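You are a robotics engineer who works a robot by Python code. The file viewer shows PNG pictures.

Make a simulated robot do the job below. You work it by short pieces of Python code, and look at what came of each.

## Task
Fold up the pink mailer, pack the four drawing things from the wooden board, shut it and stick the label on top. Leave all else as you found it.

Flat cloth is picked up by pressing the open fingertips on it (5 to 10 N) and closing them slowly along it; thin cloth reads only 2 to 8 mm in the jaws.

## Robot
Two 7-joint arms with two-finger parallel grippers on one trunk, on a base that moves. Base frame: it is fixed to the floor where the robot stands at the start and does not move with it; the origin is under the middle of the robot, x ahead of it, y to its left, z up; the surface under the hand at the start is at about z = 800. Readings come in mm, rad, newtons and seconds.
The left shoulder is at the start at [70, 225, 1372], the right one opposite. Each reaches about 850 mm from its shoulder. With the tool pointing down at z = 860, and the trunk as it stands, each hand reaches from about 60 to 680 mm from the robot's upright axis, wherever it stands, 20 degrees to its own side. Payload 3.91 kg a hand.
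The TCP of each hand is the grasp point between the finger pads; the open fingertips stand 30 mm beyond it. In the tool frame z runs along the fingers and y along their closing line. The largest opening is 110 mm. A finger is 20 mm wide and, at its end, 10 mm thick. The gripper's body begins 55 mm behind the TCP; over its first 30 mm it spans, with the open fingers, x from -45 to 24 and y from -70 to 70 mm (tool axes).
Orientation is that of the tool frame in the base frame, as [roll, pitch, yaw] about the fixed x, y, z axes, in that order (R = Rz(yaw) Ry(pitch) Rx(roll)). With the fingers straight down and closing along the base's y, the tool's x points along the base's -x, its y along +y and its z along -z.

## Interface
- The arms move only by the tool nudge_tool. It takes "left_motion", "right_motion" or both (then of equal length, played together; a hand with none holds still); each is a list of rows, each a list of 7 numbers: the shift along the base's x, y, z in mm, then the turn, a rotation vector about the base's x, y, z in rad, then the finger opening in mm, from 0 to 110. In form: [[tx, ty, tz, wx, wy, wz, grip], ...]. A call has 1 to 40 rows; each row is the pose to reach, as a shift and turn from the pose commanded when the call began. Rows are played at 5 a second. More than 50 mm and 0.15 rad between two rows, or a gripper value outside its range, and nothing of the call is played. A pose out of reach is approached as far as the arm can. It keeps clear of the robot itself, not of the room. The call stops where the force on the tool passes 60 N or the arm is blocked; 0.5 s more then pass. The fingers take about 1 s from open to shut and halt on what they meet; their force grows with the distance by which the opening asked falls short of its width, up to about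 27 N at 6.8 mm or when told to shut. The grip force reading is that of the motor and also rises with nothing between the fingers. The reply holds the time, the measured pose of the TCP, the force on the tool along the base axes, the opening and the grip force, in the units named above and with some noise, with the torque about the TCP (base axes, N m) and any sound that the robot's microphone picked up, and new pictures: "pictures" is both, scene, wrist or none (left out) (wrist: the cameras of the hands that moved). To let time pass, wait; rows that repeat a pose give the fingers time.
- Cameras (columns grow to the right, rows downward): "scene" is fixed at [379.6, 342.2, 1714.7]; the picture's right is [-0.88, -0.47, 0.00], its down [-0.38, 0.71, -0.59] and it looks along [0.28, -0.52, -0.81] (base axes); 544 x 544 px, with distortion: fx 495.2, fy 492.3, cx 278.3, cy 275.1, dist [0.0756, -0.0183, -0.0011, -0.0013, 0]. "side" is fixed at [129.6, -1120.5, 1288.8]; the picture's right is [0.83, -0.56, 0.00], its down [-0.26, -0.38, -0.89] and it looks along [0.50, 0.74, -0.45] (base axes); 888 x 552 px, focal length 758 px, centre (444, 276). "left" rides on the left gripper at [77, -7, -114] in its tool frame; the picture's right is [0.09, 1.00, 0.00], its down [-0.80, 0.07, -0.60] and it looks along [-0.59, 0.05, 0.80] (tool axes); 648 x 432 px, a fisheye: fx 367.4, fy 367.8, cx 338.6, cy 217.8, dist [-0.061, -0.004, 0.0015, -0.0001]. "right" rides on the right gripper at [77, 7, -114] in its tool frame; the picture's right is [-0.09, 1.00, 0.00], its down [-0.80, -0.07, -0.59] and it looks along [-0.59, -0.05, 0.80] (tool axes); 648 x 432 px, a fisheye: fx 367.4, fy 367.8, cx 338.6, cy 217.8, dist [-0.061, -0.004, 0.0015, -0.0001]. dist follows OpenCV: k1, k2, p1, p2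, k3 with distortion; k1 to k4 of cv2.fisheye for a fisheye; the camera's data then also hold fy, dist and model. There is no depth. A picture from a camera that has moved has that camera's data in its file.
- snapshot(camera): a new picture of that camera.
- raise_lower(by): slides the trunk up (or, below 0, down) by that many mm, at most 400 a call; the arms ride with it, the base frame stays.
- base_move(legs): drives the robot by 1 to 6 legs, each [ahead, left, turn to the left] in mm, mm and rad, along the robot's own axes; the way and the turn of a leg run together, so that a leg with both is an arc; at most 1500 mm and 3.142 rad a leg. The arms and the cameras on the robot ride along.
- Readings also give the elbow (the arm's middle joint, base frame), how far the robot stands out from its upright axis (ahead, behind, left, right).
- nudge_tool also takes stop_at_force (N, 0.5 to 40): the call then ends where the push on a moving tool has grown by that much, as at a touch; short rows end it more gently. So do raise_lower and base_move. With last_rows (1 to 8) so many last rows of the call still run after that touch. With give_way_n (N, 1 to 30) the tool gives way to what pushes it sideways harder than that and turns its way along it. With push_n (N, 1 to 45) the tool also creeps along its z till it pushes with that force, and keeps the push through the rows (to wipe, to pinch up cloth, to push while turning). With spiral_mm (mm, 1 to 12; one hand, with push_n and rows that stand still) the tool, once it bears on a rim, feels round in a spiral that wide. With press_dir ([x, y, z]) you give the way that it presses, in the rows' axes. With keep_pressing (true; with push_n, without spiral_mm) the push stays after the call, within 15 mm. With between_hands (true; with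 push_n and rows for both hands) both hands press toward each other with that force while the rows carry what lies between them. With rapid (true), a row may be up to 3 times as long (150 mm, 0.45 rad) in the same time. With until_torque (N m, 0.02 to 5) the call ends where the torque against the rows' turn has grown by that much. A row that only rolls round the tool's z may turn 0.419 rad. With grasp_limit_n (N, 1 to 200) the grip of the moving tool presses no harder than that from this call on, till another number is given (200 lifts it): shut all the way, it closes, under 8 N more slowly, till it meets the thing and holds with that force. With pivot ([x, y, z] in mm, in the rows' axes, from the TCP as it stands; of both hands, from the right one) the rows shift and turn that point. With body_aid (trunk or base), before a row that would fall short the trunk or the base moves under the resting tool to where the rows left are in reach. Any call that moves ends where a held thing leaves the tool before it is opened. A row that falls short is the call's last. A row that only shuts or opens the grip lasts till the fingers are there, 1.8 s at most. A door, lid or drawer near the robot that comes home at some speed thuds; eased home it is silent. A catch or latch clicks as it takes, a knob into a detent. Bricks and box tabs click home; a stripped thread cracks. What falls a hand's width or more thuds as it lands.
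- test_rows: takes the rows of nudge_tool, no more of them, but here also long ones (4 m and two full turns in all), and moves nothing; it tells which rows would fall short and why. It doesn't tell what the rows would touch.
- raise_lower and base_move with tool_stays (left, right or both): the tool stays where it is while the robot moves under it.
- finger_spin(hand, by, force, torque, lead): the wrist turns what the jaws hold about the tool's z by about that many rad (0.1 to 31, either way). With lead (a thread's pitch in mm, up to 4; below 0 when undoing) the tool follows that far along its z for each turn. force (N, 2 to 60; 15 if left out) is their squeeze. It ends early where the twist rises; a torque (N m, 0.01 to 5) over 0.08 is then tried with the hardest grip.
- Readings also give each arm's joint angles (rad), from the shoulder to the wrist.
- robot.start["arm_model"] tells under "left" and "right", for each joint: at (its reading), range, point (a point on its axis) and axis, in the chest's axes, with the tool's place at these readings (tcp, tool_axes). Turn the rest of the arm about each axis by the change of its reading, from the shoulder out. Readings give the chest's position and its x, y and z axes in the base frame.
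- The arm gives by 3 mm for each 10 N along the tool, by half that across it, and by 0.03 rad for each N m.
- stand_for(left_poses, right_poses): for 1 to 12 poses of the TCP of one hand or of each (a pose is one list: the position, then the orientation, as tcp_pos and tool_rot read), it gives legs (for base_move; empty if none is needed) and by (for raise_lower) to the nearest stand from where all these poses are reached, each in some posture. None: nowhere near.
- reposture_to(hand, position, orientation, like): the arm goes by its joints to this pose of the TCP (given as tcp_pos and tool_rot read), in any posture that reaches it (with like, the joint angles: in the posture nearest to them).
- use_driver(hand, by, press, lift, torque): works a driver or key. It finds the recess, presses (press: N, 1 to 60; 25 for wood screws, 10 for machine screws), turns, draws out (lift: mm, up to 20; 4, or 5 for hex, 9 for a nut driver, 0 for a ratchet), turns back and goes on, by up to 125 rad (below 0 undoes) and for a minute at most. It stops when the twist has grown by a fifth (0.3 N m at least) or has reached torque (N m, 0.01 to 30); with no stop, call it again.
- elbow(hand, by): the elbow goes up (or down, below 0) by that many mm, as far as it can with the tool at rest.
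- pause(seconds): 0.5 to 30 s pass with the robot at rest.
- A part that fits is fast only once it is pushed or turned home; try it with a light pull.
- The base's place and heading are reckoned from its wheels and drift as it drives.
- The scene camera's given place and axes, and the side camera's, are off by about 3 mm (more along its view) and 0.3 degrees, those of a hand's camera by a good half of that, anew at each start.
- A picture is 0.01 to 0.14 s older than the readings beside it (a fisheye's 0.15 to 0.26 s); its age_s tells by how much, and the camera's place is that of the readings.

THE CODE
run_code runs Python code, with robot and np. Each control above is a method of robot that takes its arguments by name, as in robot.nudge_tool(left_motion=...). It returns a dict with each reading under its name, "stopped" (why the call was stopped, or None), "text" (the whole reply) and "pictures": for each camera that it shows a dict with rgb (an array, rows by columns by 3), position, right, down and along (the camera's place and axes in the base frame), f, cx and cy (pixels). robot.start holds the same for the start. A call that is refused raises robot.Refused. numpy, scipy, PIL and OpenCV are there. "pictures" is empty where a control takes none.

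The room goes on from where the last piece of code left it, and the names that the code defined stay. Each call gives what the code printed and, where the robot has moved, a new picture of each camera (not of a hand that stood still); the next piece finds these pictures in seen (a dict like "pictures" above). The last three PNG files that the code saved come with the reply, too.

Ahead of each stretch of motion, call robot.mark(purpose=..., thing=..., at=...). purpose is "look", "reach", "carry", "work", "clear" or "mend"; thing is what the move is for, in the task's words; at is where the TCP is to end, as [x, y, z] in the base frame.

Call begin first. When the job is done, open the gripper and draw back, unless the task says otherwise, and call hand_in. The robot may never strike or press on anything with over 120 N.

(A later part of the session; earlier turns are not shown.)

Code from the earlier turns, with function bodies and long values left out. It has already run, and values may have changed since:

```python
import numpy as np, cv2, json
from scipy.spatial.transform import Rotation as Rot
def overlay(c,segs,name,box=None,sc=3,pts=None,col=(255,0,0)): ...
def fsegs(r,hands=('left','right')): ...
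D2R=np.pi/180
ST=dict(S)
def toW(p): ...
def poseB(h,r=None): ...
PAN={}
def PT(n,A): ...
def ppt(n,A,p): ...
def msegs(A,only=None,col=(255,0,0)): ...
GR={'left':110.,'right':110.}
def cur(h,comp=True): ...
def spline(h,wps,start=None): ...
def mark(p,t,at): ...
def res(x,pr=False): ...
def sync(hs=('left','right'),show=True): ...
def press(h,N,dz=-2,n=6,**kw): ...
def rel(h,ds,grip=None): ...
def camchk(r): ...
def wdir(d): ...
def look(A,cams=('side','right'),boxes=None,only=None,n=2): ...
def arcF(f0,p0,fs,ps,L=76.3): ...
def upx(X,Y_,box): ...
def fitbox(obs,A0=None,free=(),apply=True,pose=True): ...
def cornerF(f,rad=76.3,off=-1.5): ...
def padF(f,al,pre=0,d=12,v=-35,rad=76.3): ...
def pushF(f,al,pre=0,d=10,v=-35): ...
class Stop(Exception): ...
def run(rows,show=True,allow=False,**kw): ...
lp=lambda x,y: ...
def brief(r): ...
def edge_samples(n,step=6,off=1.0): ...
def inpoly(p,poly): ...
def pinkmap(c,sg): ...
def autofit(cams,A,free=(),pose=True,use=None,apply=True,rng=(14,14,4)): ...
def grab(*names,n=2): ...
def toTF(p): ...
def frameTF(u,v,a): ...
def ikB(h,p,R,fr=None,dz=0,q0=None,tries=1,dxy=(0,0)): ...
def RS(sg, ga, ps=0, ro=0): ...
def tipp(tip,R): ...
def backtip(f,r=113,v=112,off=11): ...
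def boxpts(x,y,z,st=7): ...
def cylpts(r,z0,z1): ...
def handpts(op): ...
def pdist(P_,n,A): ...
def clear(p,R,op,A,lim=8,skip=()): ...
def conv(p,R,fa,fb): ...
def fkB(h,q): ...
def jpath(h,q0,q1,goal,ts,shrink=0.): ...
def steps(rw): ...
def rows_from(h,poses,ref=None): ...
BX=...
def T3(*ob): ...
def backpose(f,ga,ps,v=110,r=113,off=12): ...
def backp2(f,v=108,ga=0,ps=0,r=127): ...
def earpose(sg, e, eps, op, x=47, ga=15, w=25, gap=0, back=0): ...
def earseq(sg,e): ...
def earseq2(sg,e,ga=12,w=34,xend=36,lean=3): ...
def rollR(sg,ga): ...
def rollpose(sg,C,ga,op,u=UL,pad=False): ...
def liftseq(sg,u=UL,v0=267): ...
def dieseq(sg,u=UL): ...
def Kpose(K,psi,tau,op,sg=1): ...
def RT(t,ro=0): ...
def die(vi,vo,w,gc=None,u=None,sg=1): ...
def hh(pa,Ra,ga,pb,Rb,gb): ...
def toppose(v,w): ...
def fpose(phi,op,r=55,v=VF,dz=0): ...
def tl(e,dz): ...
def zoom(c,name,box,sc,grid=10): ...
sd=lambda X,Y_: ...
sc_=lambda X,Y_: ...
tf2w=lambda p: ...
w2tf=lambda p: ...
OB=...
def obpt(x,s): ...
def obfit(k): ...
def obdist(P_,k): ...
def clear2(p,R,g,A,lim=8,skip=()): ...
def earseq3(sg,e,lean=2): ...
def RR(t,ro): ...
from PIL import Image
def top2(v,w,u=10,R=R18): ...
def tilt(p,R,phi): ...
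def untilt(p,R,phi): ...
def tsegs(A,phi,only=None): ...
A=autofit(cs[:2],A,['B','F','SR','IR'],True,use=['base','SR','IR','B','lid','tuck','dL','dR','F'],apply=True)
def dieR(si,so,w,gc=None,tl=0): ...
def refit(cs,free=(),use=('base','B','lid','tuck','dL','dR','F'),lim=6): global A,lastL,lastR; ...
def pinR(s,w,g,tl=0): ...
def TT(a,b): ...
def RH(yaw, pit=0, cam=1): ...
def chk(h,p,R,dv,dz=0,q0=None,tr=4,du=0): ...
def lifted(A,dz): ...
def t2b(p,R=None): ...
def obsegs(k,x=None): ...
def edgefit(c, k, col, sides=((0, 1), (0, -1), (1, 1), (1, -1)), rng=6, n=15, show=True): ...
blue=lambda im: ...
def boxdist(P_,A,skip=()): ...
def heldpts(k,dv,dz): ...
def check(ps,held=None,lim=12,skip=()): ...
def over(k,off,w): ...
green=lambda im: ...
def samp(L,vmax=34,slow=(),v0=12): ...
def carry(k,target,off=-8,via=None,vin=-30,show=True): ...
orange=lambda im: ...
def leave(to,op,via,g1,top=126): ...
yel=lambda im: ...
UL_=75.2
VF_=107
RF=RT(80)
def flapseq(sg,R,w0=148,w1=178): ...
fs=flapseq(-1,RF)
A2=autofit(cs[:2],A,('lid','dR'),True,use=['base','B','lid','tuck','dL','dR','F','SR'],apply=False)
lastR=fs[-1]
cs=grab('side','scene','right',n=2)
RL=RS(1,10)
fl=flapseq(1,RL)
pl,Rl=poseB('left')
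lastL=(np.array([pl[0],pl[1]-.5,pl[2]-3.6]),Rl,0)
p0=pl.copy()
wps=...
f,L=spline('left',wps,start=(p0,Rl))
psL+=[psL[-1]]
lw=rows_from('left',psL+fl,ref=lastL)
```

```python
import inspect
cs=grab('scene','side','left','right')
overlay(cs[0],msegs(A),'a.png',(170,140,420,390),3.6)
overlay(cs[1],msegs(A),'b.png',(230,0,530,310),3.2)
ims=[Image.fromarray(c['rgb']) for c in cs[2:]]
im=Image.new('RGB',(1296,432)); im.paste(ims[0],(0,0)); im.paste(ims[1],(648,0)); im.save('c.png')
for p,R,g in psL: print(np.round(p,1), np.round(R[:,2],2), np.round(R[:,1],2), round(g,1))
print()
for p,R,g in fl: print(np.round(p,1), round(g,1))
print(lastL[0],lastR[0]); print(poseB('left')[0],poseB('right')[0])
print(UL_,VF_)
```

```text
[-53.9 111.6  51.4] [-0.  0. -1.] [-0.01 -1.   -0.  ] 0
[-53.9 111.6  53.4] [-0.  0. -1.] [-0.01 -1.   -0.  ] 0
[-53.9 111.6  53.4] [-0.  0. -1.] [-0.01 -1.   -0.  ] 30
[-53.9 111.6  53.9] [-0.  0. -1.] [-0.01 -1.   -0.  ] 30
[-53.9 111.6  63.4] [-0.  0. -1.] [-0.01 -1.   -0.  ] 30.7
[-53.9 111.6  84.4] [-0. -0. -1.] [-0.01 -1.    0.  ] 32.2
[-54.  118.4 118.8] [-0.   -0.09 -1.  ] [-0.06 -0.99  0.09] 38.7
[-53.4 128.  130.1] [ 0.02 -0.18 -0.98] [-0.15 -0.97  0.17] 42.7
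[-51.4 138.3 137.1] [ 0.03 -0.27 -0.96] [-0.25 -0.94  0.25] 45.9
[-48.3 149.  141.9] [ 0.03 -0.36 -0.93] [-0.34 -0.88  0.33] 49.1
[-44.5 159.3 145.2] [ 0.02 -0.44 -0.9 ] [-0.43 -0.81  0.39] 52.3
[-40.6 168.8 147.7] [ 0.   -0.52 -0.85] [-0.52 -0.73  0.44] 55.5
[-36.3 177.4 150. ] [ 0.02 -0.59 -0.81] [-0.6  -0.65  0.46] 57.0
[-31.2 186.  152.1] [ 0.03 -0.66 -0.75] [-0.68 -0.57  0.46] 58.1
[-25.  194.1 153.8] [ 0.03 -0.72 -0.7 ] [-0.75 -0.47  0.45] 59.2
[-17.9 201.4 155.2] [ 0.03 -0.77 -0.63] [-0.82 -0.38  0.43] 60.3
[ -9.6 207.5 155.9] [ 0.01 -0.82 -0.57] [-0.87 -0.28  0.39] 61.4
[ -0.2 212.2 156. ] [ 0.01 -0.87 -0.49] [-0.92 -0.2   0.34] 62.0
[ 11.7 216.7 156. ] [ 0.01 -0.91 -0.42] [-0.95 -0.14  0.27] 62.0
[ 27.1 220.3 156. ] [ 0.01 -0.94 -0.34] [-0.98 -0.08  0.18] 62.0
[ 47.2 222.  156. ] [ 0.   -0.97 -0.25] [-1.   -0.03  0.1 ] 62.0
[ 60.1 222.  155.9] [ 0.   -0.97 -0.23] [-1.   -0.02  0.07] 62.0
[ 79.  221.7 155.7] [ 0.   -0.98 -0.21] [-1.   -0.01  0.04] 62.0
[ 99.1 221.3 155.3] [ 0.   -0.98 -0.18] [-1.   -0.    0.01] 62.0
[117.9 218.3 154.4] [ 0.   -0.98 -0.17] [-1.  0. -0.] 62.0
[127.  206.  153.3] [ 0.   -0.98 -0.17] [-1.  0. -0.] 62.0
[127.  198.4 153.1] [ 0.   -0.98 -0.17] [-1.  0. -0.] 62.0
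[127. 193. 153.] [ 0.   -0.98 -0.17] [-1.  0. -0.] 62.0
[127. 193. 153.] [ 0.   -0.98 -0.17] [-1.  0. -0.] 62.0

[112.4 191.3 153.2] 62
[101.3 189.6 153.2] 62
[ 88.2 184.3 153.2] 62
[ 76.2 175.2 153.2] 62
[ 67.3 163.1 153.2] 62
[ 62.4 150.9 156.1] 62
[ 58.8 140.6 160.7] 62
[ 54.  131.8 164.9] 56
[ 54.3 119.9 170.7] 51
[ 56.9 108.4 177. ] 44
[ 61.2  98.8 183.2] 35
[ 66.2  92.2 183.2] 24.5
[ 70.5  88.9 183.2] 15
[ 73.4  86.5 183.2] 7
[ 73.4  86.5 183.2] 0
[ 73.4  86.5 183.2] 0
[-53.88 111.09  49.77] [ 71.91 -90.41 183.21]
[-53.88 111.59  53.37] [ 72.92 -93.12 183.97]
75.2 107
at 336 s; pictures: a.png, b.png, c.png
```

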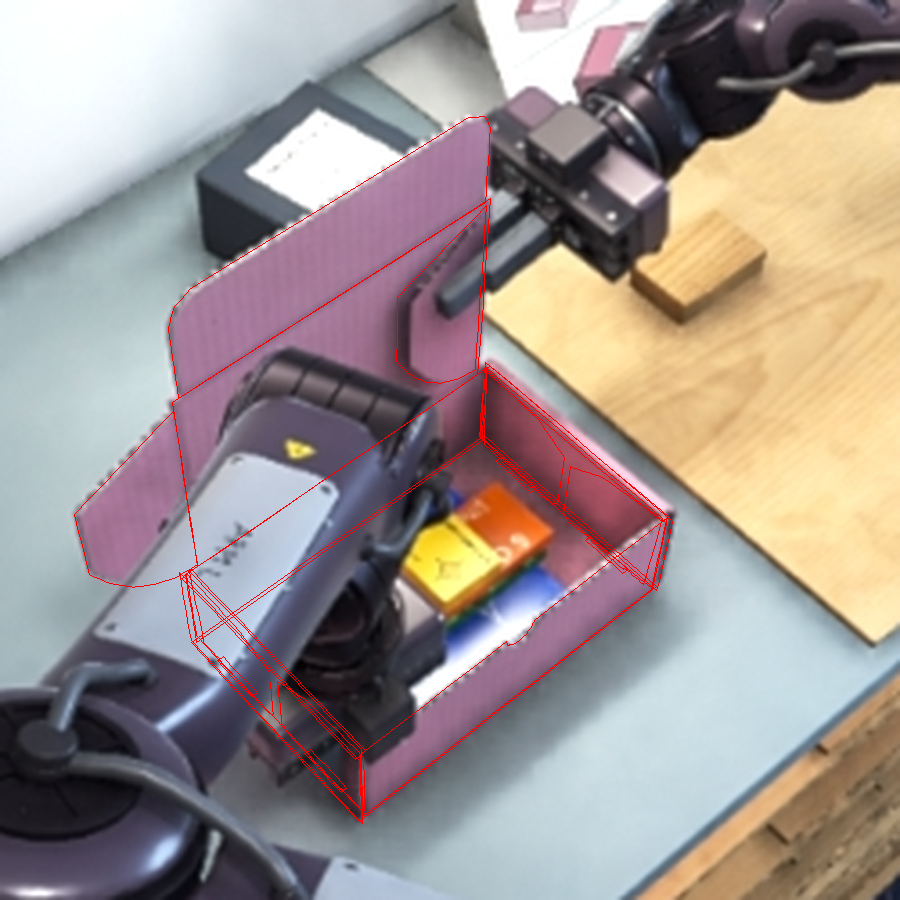

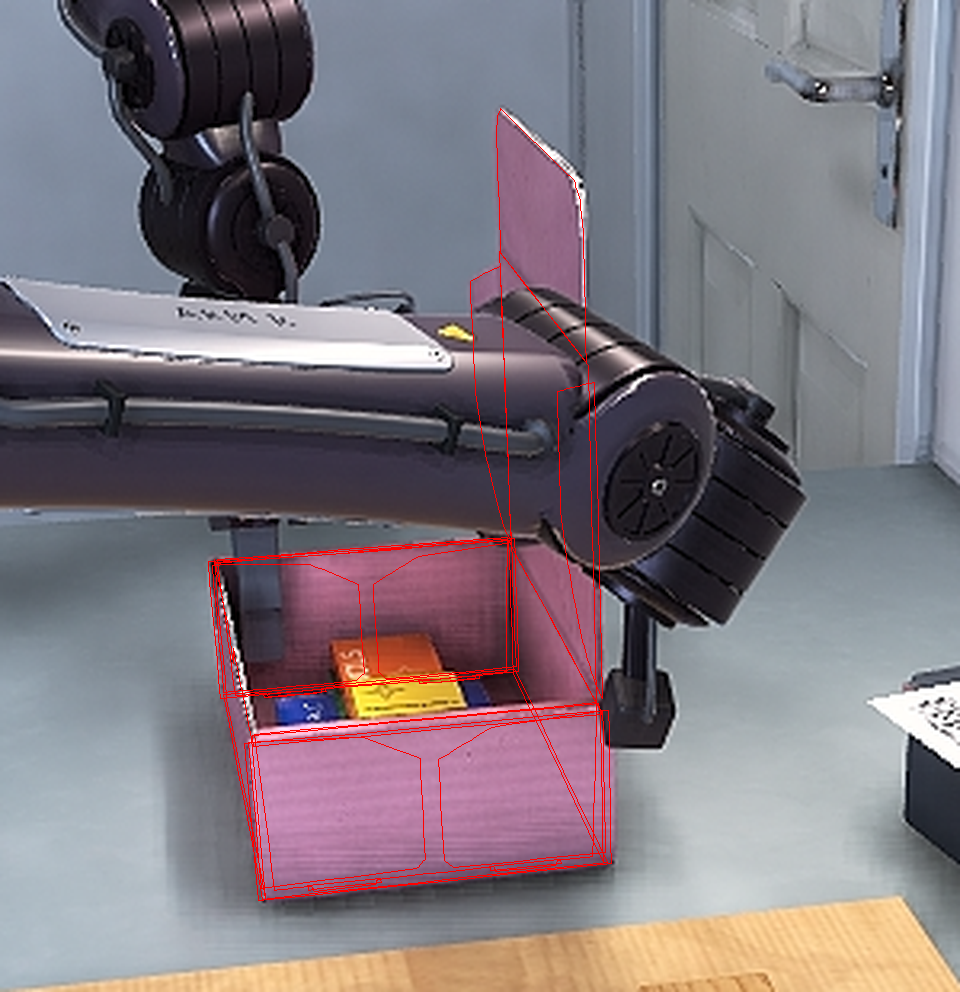

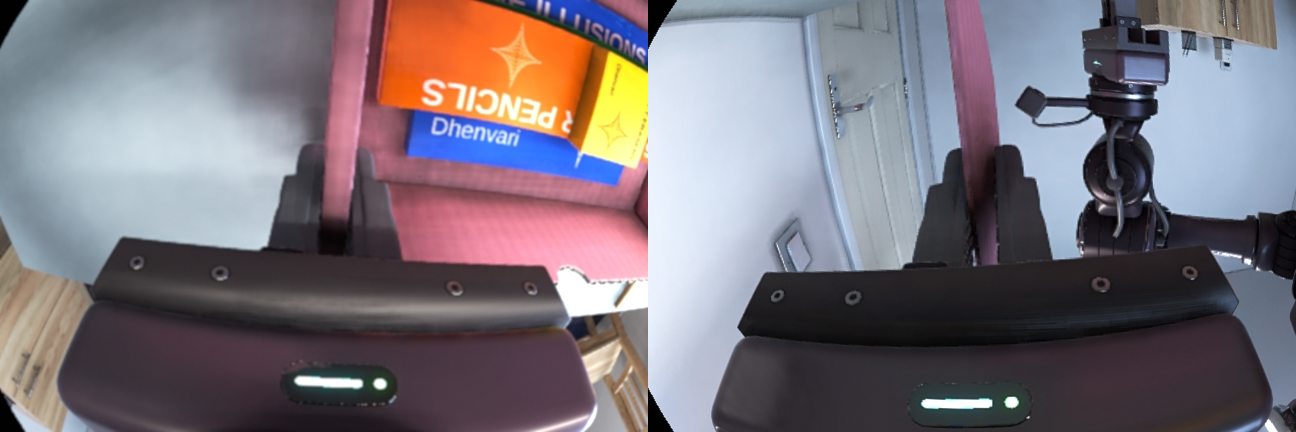

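```python
rl=rows_from('left',psL,ref=lastL)
n=len(rl)
pr=[(lastR[0]+np.array([0,-1.5,-7])*min(1,(i+1)/2.),lastR[1],0) for i in range(n)]
rr=rows_from('right',pr,ref=lastR)
mark('reach','left dust flap of the mailer',psL[-1][0])
r=run(dict(left_motion=rl,right_motion=rr))
lastR=pr[-1]; lastL=(*poseB('left'),62)
cs=grab('scene','side','left','right')
refit(cs,free=('dL','lid'))
print(A,BX)
overlay(cs[0],msegs(A),'a.png',(170,140,420,390),3.6)
overlay(cs[1],msegs(A),'b.png',(230,0,530,310),3.2)
overlay(cs[2],msegs(A),'c.png',None,1.5)
```

```text
t 343.2 stopped: None
  left p [128.  194.3 151.5] zyx [ 89.8  -0.5 -80.5] F [-0.2  0.8 -0.4]  T [ 0.03 -0.02  0.01] op 61.8 g 0.0 q [ 1.25  0.59 -1.75  0.48 -0.1   1.6  -2.09]
  right p [ 72.8 -91.2 182.2] zyx [90.5 -0.2 80.6] F [-0.6 -2.8  9.8]  T [ 0.27 -0.01  0.23] op 8.2 g 25.8 q [ 1.2   0.68 -1.48  1.24 -0.39  0.92  0.92]
  | stops so far: 2, the hardest at 89 N
autofit shift [ 0.09  2.41 -1.11] {'dL': 3.2, 'lid': -0.2} -104
{'F': 90, 'eFL': 90, 'eFR': 93, 'B': np.float64(90.3314803001976), 'lid': np.float64(-0.2497524058254181), 'eBL': 90, 'eBR': 91, 'dL': np.float64(3.224478472846274), 'dR': 177, 'tuck': np.float64(-0.01361624163627566), 'SL': 90, 'TL': 72, 'IL': 108, 'SR': 90, 'TR': 72, 'IR': 108} {'c': array([ 622.26, -158.83]), 'th': np.float64(-0.38262356695538535), 'z': np.float64(802.0312919864194)}
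at 343 s; pictures: scene, left, side, a.png, b.png, c.png
```

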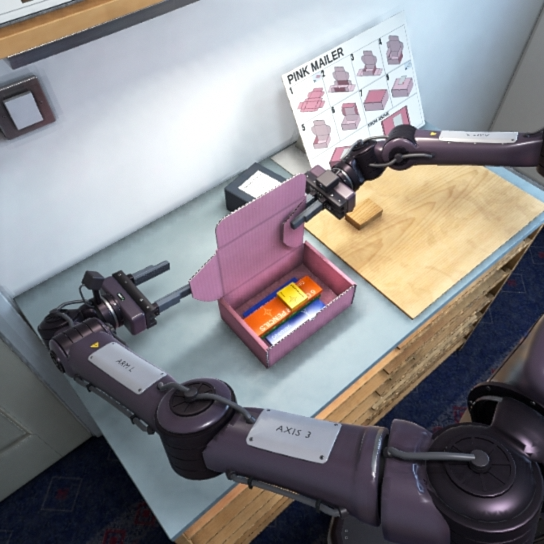

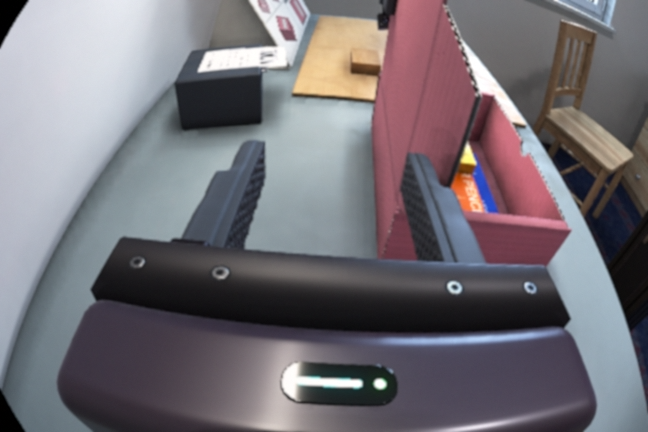

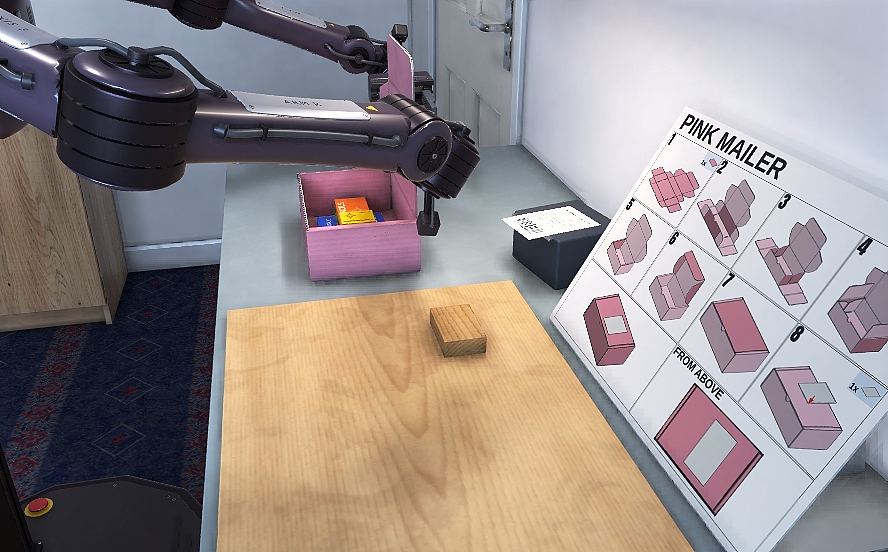

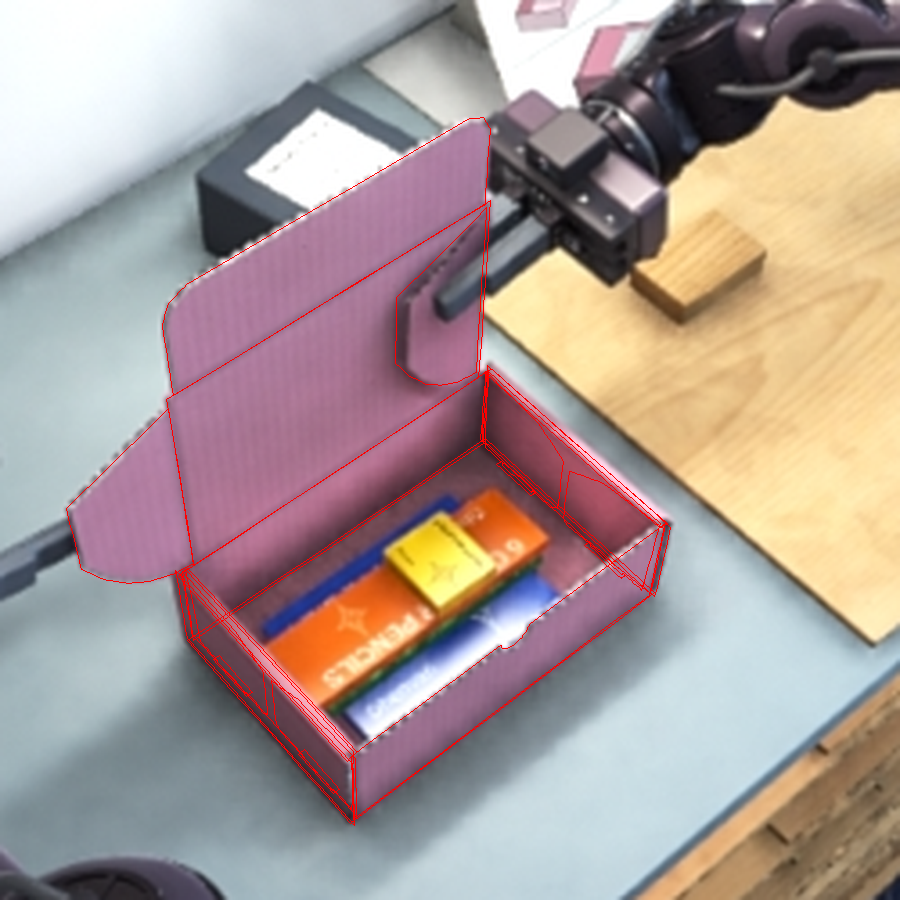

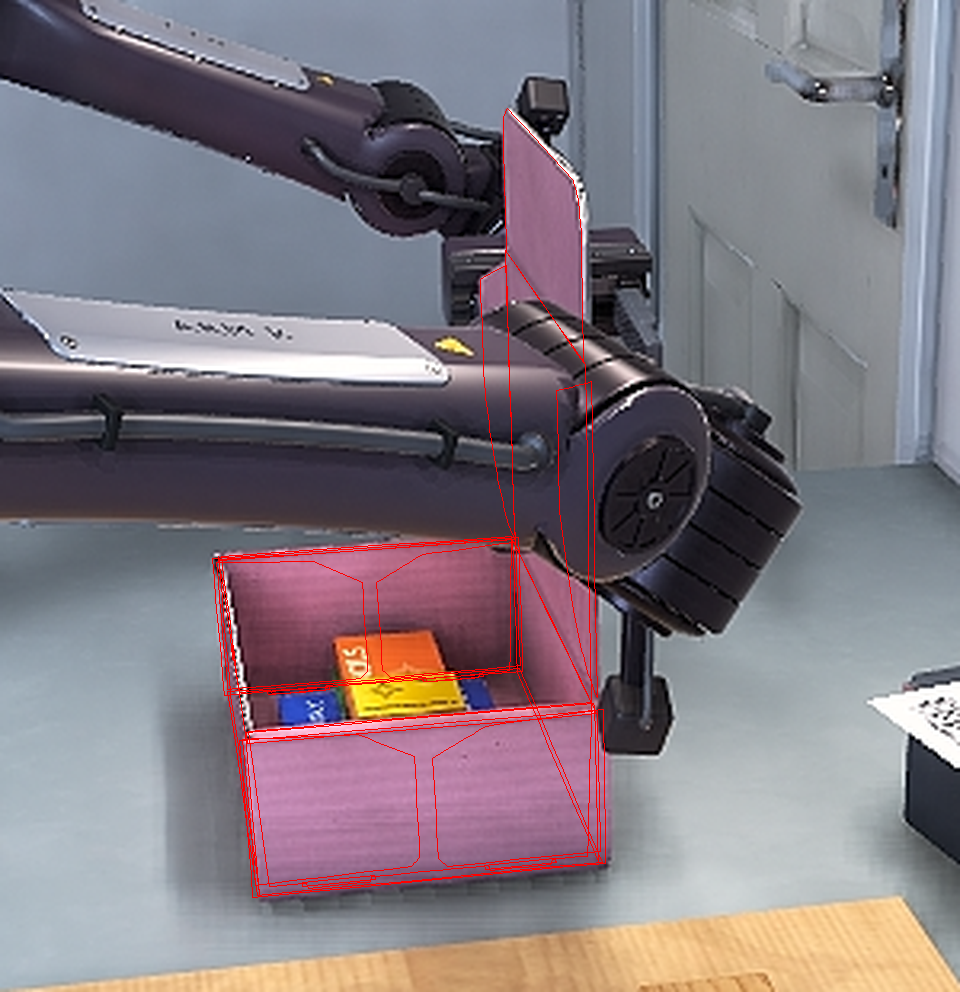

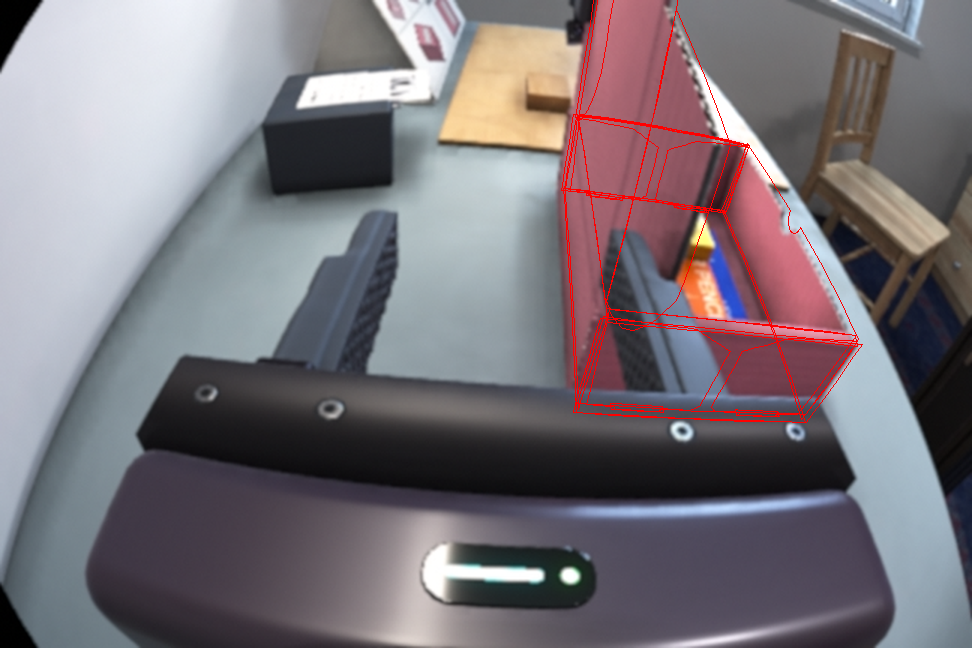

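```python
fl=flapseq(1,RL)
rl=rows_from('left',fl,ref=lastL); n=len(rl)
pr=[(lastR[0]+np.array([0,-0.5,-3.5])*min(1,(i+1)/2.),lastR[1],0) for i in range(n)]
rr=rows_from('right',pr,ref=lastR)
print(np.round(rl[0],2))
mark('work','left dust flap of the mailer',fl[-1][0])
r=run(dict(left_motion=rl,right_motion=rr))
lastR=pr[-1]; lastL=fl[-1]
A['dL']=177
cs=grab('scene','side','left','right')
refit(cs,free=('lid',))
print(A,BX)
overlay(cs[0],msegs(A),'a.png',(170,140,420,390),3.6)
overlay(cs[1],msegs(A),'b.png',(230,0,530,310),3.2)
overlay(cs[2],msegs(A),'c.png',None,1.5)
```

```text
[-12.03   1.52   1.74   0.01   0.    -0.03  62.  ]
t 346.4 stopped: None
  left p [ 71.9  91.7 185.2] zyx [ 89.8   0.  -80.1] F [0.  9.6 1.4] Fm [0.24 9.87 0.78] T [ 0.04 -0.04 -0.11] op 8.1 g 26.1 q [ 1.34  0.84 -1.75  1.2  -0.12  1.17 -2.05]
  right p [ 74.4 -93.  181.8] zyx [90.7  1.3 81.1] F [-0.9 -5.8 16. ] Fm [-1.46 -6.69 16.06] T [0.36 0.06 0.44] op 8.2 g 26.4 q [ 1.2   0.67 -1.48  1.22 -0.39  0.95  0.92]
  | stops so far: 2, the hardest at 89 N
autofit shift [-1.65 -1.01  0.82] {'lid': -0.3} -78
{'F': 90, 'eFL': 90, 'eFR': 93, 'B': np.float64(90.3314803001976), 'lid': np.float64(-0.2707719758001843), 'eBL': 90, 'eBR': 91, 'dL': 177, 'dR': 177, 'tuck': np.float64(-0.01361624163627566), 'SL': 90, 'TL': 72, 'IL': 108, 'SR': 90, 'TR': 72, 'IR': 108} {'c': array([ 620.36, -159.15]), 'th': np.float64(-0.3682865347376007), 'z': np.float64(802.0312919864194)}
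at 346 s; pictures: scene, left, side, a.png, b.png, c.png
```

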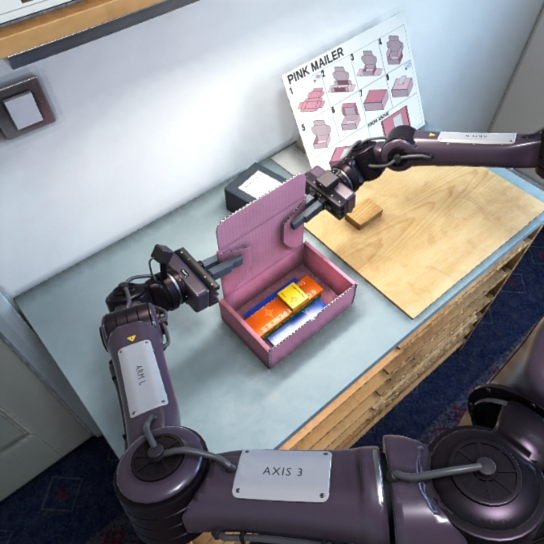

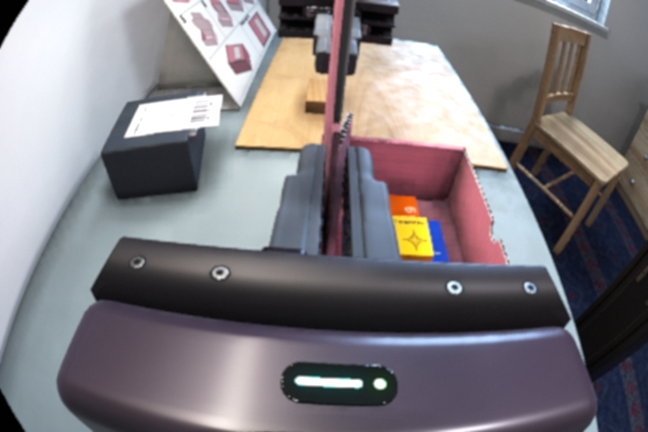

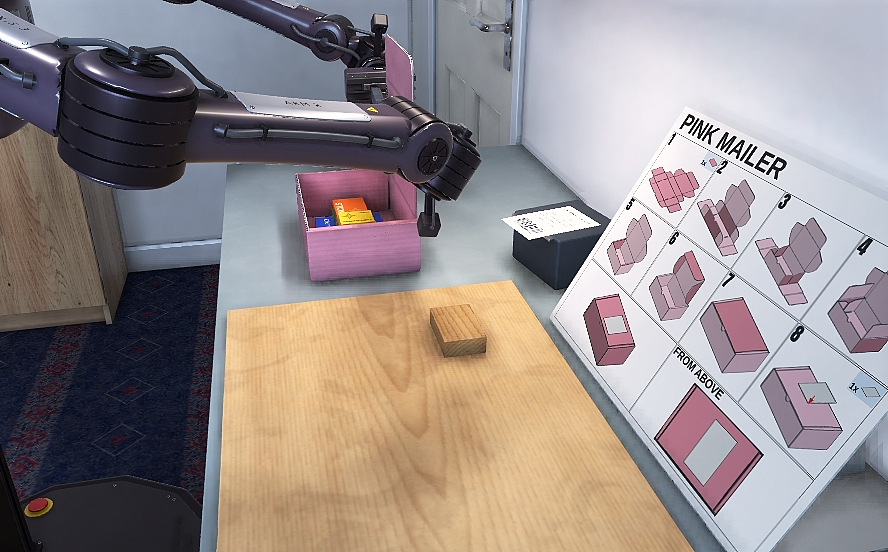

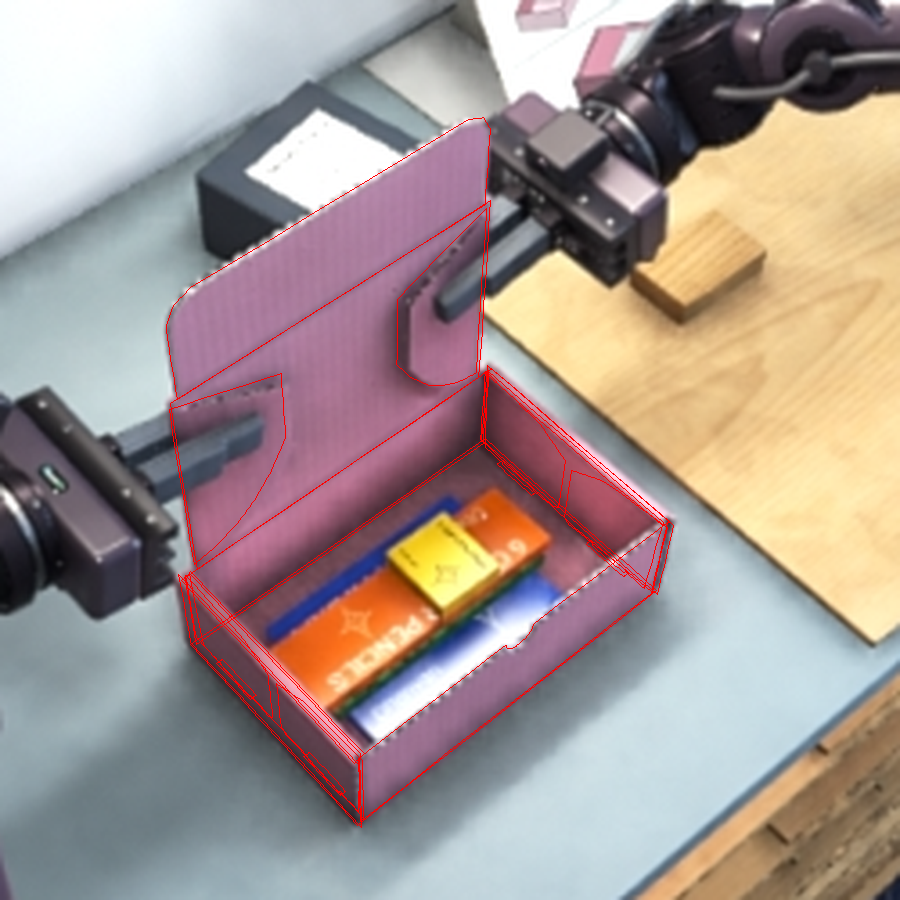

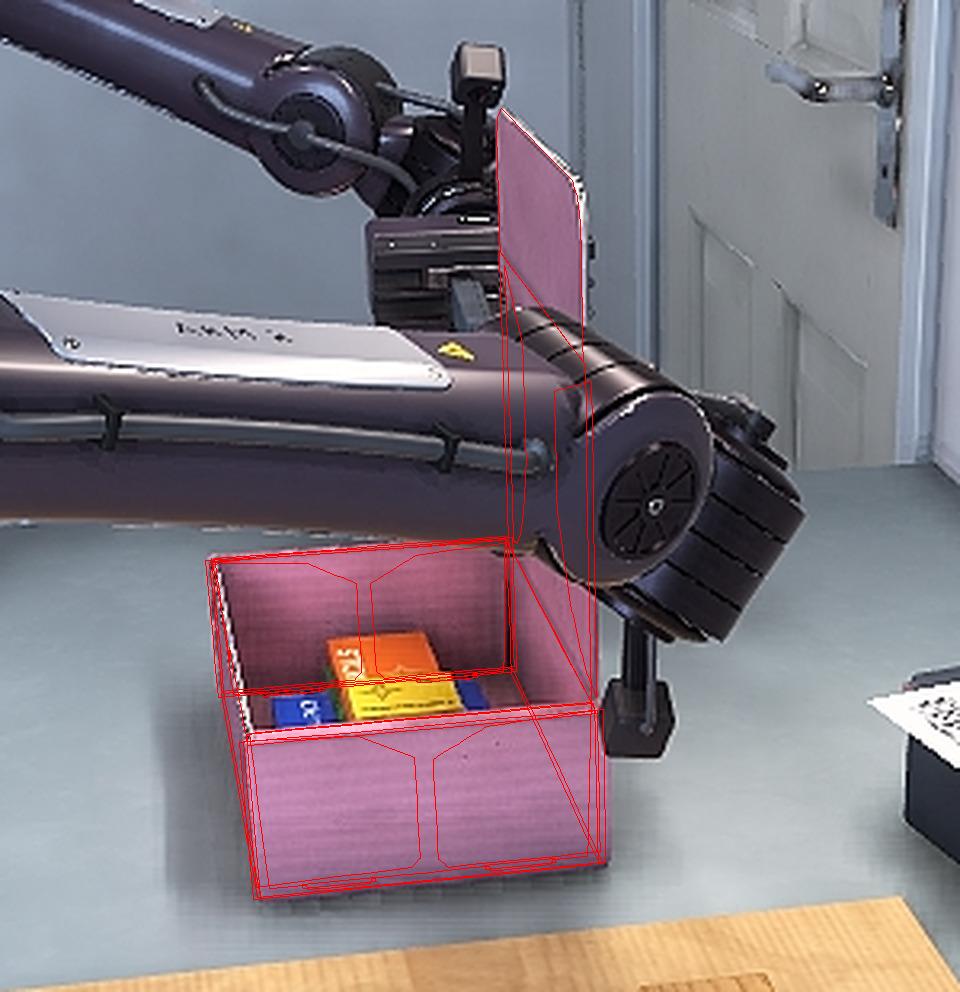

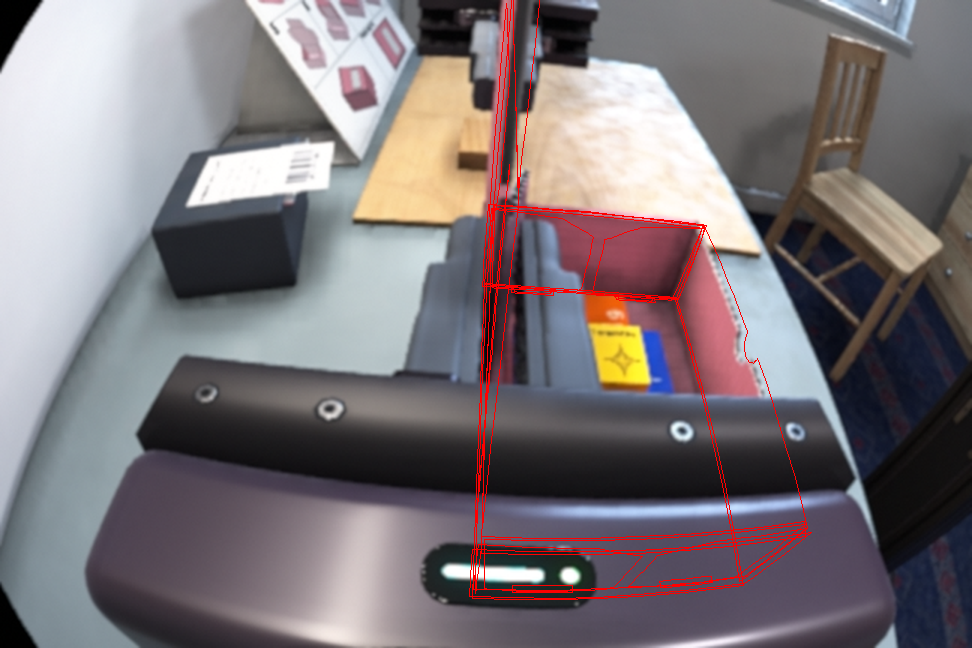

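```python
for k in OB: print(k, np.round(OB[k]['x'],1))
print(t2b(np.array([38.54,-122.43,0.])) if True else '')
def rect(u0,u1,v0,v1,w,col=(0,255,0)):
    q=toW(np.array([[u0,v0,w],[u1,v0,w],[u1,v1,w],[u0,v1,w]],float)); return [(q[i],q[(i+1)%4],col) for i in range(4)]
cs=grab('scene','side','left',n=3)
overlay(cs[0],rect(-23,27,-85,97,33),'a.png',(210,255,370,375),6)
zoom(cs[1],(290,160,430,290),7,'b.png') if False else overlay(cs[1],rect(-23,27,-85,97,33),'b.png',(290,160,430,290),7)
print({n:np.round(PAN[n][3],1).tolist() for n in ('dL','tuck','lid')})
```

```text
book [ 119.5 -439.    -3.1  105.6  148.    37.7   11.2]
yellow [  -3.1 -385.6  -13.7   50.7   45.9   17.5   12.5]
green [-107.2 -572.4   -7.3   55.6  164.9   14.1    9.4]
orange [  72.7 -709.8    2.3   49.8  182.3   15.3   10.8]
block [ 119.5 -439.    -3.1   52.    76.    26.5   21.5]
pile [  38.5 -122.4    0.    56.   184.    44.    44. ]
[3.13 0.12 0.  ]
{'dL': [[153.0, 107.0, 0.0], [157.0, 122.0, 0.0], [166.0, 137.0, 0.0], [178.0, 150.0, 0.0], [196.0, 163.0, 0.0], [217.0, 174.0, 0.0], [272.0, 174.0, 0.0], [294.0, 107.0, 0.0]], 'tuck': [[301.3, -103.0, 0.0], [301.3, 103.0, 0.0], [355.0, 103.0, 0.0], [366.0, 98.0, 0.0], [371.5, 87.0, 0.0], [371.5, -87.0, 0.0], [366.0, -98.0, 0.0], [355.0, -103.0, 0.0]], 'lid': [[151.0, -107.0, 0.0], [151.0, 107.0, 0.0], [301.3, 107.0, 0.0], [301.3, -107.0, 0.0]]}
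at 346 s; pictures: a.png, b.png
```

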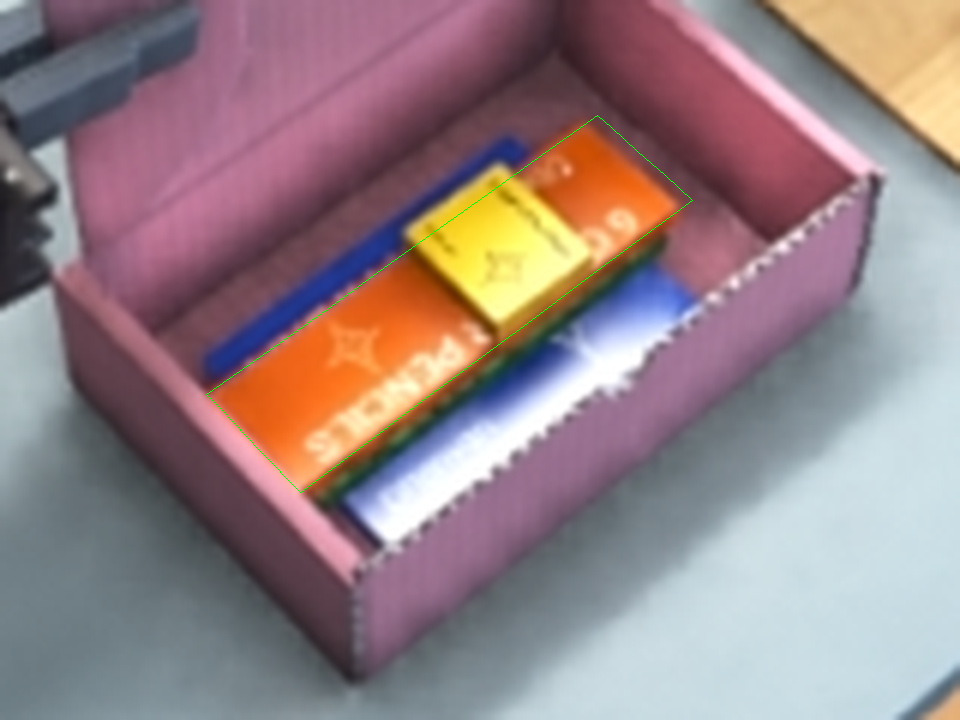

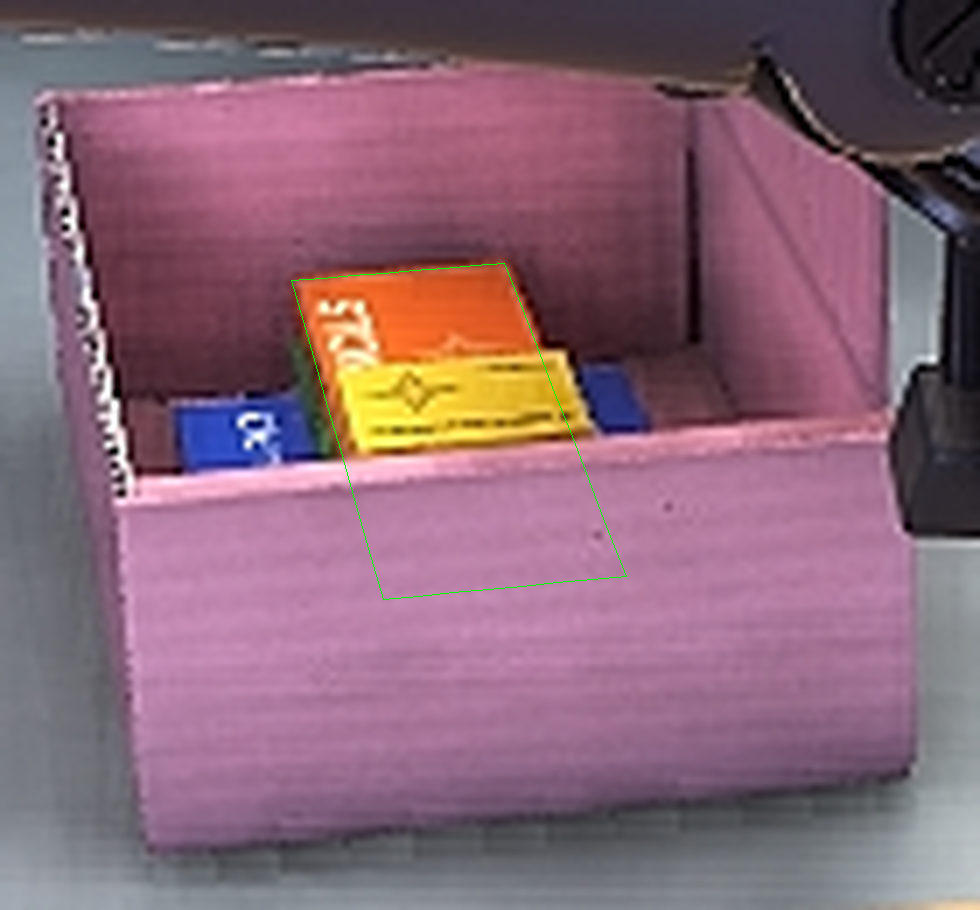

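```python
HU,HW,LL=76.7,73.0,150.3
def lidgeo(th,phi):
    t=th*D2R; dl=np.array([-np.cos(t),0,np.sin(t)]); nl=np.array([np.sin(t),0,np.cos(t)]); H=np.array([HU,0,HW]); C=H+LL*dl
    f=phi*D2R; dt=dl*np.cos(f)-nl*np.sin(f); nt=dl*np.sin(f)+nl*np.cos(f)
    return H,dl,nl,C,dt,nt
print('model check',ppt('lid',A,[[151,0,0],[301.3,0,0]]).round(1),ppt('tuck',A,[[371.5,0,0]]).round(1))
def fpts(op,sg):
    a=op/2+.5; P=[]
    for z in np.r_[np.linspace(-42,8,11),np.linspace(8,30,5)]:
        tk=14 if z<8.01 else 10
        P+=[[x,sg*y,z] for x in(-10,10) for y in(a,a+tk)]
    return np.array(P,float)
def touch(R,op,sg,n,vt,vmax):
    Q=fpts(op,sg)@R.T; v0=vt-30*R[1,2]; ok=np.abs(Q[:,1]+v0)<=vmax; d=np.where(ok,Q@n,1e9); i=np.argmin(d); return Q[i],v0
def tuckpose(th,phi,ro,op,x=46,vt=46,ga=8,gap=0):
    R=RS(1,ga,0,ro); H,dl,nl,C,dt,nt=lidgeo(th,phi); q,v0=touch(R,op,1,nt,vt,103)
    p=C+x*dt+(1.5+gap)*nt-q; p[1]=v0
    q2,_=touch(R,op,-1,nl,vt,107); g2=(p+q2-H)@nl-1.5; r2=(p+q2-H)@dl
    return p,R,g2,r2,q[1]+v0
for op in (70,75,80,85):
    for ro in (-50,-55,-60):
        p,R,g2,r2,vc=tuckpose(90,109,ro,op); print(op,ro,p.round(1),'gap lid %.1f r %.1f vc %.0f'%(g2,r2,vc))
for phi in (0,20,40,60,80,100,109):
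    p,R,g2,r2,vc=tuckpose(90,phi,-55,80); e,q,_=ikB('left',p,R); print(phi,p.round(1),'gap lid %.1f r %.1f vc %.0f'%(g2,r2,vc),round(e,2),np.round(q,2))
for th in (90,75,60,45,30,22):
    p,R,g2,r2,vc=tuckpose(th,109,-55+(90-th),76); e,q,P_=ikB('left',p,R); print(th,p.round(1),'gap lid %.1f r %.1f vc %.0f'%(g2,r2,vc),round(e,2),np.round(q,2),P_[3].round(0))
print(robot.start['arm_model']['left'].keys() if isinstance(robot.start['arm_model']['left'],dict) else '', [j['range'] for j in robot.start['arm_model']['left']['joints']] if 'joints' in robot.start['arm_model']['left'] else '')
```

```text
model check [[ 75.    0.   73. ]
 [ 74.8   0.  223.3]] [[ 74.8   0.  293.5]]
70 -50 [ 63.2  75.7 193.4] gap lid 0.2 r 90.1 vc 43
70 -55 [ 61.3  75.7 190.8] gap lid -4.8 r 86.4 vc 43
70 -60 [ 59.1  75.7 188.4] gap lid -10.0 r 83.1 vc 42
75 -50 [ 64.8  75.7 191.5] gap lid 3.4 r 86.3 vc 43
75 -55 [ 62.7  75.7 188.8] gap lid -1.9 r 82.3 vc 42
75 -60 [ 60.4  75.7 186.3] gap lid -7.5 r 78.8 vc 42
80 -50 [ 66.4  75.7 189.6] gap lid 6.6 r 82.5 vc 43
80 -55 [ 64.1  75.7 186.7] gap lid 1.0 r 78.3 vc 42
80 -60 [ 61.6  75.7 184.1] gap lid -5.0 r 67.3 vc 42
85 -50 [ 68.   75.7 187.7] gap lid 9.8 r 78.7 vc 42
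85 -55 [ 65.6  75.7 184.7] gap lid 3.8 r 74.2 vc 42
85 -60 [ 62.9  75.7 182. ] gap lid -2.5 r 65.3 vc 42
0 [117.7  75.7 226.3] gap lid 54.5 r 117.8 vc 102 0.05 [ 1.33  0.7  -1.52  1.   -0.5   1.2  -1.29]
20 [ 99.5  75.7 235.9] gap lid 36.4 r 127.5 vc 41 0.0 [ 1.31  0.77 -1.45  1.12 -0.55  1.14 -1.31]
40 [ 79.7  75.7 236.5] gap lid 16.5 r 128.0 vc 42 0.0 [ 1.26  0.84 -1.39  1.23 -0.58  1.08 -1.32]
60 [ 69.   75.7 224.6] gap lid 5.9 r 116.1 vc 42 0.0 [ 1.22  0.86 -1.37  1.27 -0.58  1.06 -1.34]
80 [ 63.1  75.7 209.8] gap lid -0.1 r 101.3 vc 42 0.0 [ 1.18  0.86 -1.37  1.28 -0.57  1.06 -1.36]
100 [ 62.6  75.7 193.8] gap lid -0.6 r 85.3 vc 42 0.0 [ 1.17  0.85 -1.39  1.25 -0.55  1.07 -1.38]
109 [ 64.1  75.7 186.7] gap lid 1.0 r 78.3 vc 42 0.0 [ 1.16  0.84 -1.4   1.23 -0.55  1.08 -1.39]
90 [ 63.   75.7 188.4] gap lid -1.3 r 81.5 vc 42 0.0 [ 1.16  0.84 -1.4   1.24 -0.55  1.07 -1.39] [-251.  384.  331.]
75 [ 34.7  75.7 181. ] gap lid -1.2 r 74.1 vc 44 0.0 [ 1.11  0.93 -1.4   1.38 -0.47  1.03 -1.61] [-272.  401.  330.]
60 [  9.4  75.7 166.5] gap lid -1.2 r 73.9 vc 45 0.0 [ 1.08  0.99 -1.44  1.48 -0.38  1.   -1.84] [-288.  413.  330.]
45 [-11.4  75.7 145.9] gap lid -1.2 r 73.8 vc 46 0.0 [ 1.08  1.03 -1.54  1.53 -0.26  0.99 -2.08] [-297.  419.  332.]
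30 [-26.2  75.7 120.6] gap lid -1.4 r 73.6 vc 48 0.0 [ 1.11  1.03 -1.68  1.53 -0.11  0.99 -2.31] [-296.  420.  335.]
22 [-31.3  75.7 105.8] gap lid -1.5 r 73.6 vc 49 0.0 [ 1.14  1.01 -1.78  1.52 -0.    0.99 -2.41] [-292.  417.  336.]
dict_keys(['at', 'range', 'point', 'axis', 'slides', 'tcp', 'tool_axes'])
at 346 s; pictures: none, as the robot has not moved
```

```python
import cv2
def pandist(P,n,A_):
    Rp,t=PT(n,A_); q=(P-t)@Rp; poly=np.array(PAN[n][3])[:,:2]
    a=poly; b=np.roll(poly,-1,0); d=b-a
    tt=np.clip(((q[:,None,:2]-a)*d).sum(2)/(d*d).sum(1),0,1); e=np.linalg.norm(q[:,None,:2]-(a+tt[...,None]*d),axis=2).min(1)
    cr=d[:,0]*(q[:,None,1]-a[:,1])-d[:,1]*(q[:,None,0]-a[:,0]); ins=(cr>=0).all(1)|(cr<=0).all(1)
    e[ins]=0; z=np.abs(q[:,2]+1.5)-1.5
    return np.where(ins,z,np.hypot(e,np.maximum(z,0)))
def handclear(p,R,op,A_,pans=('lid','tuck','dL','dR','SL','TL','F','B')):
    H=handpts(op); out={}
    for k,Q in H.items():
        P=Q@R.T+p
        for n in pans: out[(k,n)]=pandist(P,n,A_).min()
    return out
def dense(ps,k=3):
    o=[]
    for a,b in zip(ps[:-1],ps[1:]):
        for t in np.arange(k)/k: o.append((a[0]+(b[0]-a[0])*t,Rot.from_rotvec(Rot.from_matrix(b[1]@a[1].T).as_rotvec()*t).as_matrix()@a[1],a[2]+(b[2]-a[2])*t))
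    return o+[ps[-1]]
pm=poseB('left')[0]; print(pm,lastL[0])
p0=np.array([pm[0],pm[1],pm[2]]); RW=RS(1,8,0,-55)
GR['left']=56
f,L=spline('left',[((p0[0],135,192),RS(1,10,0,0),56),((88,153,203),RS(1,9,0,-14),62),((116,150,220),RS(1,8,0,-42),76),((128,128,226),RW,84),((127,76,226.3),RW,84)],start=(p0,lastL[1]))
GR['left']=0
ps1=[(p0,lastL[1],56),(p0,lastL[1],56),(p0+[0,2,0],lastL[1],56)]+[f(t) for t in samp(L,34,v0=12)]
for fa in (84,95):
    A_=dict(A,dL=fa)
    for i,(p,R,g) in enumerate(ps1[3:]):
        c=handclear(p,R,g,A_); k=min(c,key=c.get); print(fa,i,p.round(0),round(g),k,round(c[k],1))
rl=rows_from('left',ps1,ref=lastL); print(np.abs(np.diff(np.array(rl)[:,3:6],axis=0)).max(), len(rl))
print(robot.test_rows(left_motion=rl)['text'])
```

```text
[ 74.87  91.65 185.17] [ 76.3   86.47 183.21]
84 0 [ 75. 107. 187.] 56 ('f+', 'dL') -1.4
84 1 [ 75. 130. 191.] 56 ('f+', 'dL') -1.4
84 2 [ 77. 144. 196.] 58 ('f+', 'dL') 0.3
84 3 [ 85. 152. 201.] 61 ('f+', 'dL') 9.0
84 4 [ 92. 153. 206.] 64 ('f+', 'dL') 10.7
84 5 [ 98. 153. 210.] 67 ('f+', 'dL') 11.6
84 6 [105. 152. 214.] 70 ('f+', 'dL') 12.6
84 7 [111. 151. 217.] 74 ('f+', 'lid') 13.0
84 8 [118. 149. 221.] 77 ('f+', 'tuck') 12.4
84 9 [125. 140. 225.] 81 ('f+', 'tuck') 7.6
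84 10 [128. 123. 226.] 84 ('f+', 'tuck') 11.3
84 11 [128.  96. 226.] 84 ('f+', 'tuck') 9.3
84 12 [127.  84. 226.] 84 ('f+', 'tuck') 8.9
84 13 [127.  76. 226.] 84 ('f+', 'tuck') 8.6
95 0 [ 75. 107. 187.] 56 ('f+', 'dL') -1.4
95 1 [ 75. 130. 191.] 56 ('f+', 'dL') -1.5
95 2 [ 77. 144. 196.] 58 ('f+', 'dL') 6.4
95 3 [ 85. 152. 201.] 61 ('f+', 'dL') 13.1
95 4 [ 92. 153. 206.] 64 ('f+', 'dL') 14.0
95 5 [ 98. 153. 210.] 67 ('f+', 'dL') 13.8
95 6 [105. 152. 214.] 70 ('f+', 'lid') 13.3
95 7 [111. 151. 217.] 74 ('f+', 'lid') 13.0
95 8 [118. 149. 221.] 77 ('f+', 'tuck') 12.4
95 9 [125. 140. 225.] 81 ('f+', 'tuck') 7.6
95 10 [128. 123. 226.] 84 ('f+', 'tuck') 11.3
95 11 [128.  96. 226.] 84 ('f+', 'tuck') 9.3
95 12 [127.  84. 226.] 84 ('f+', 'tuck') 8.9
95 13 [127.  76. 226.] 84 ('f+', 'tuck') 8.6
0.10668399254258765 17
every row is in reach
at 346 s; pictures: scene, side
```

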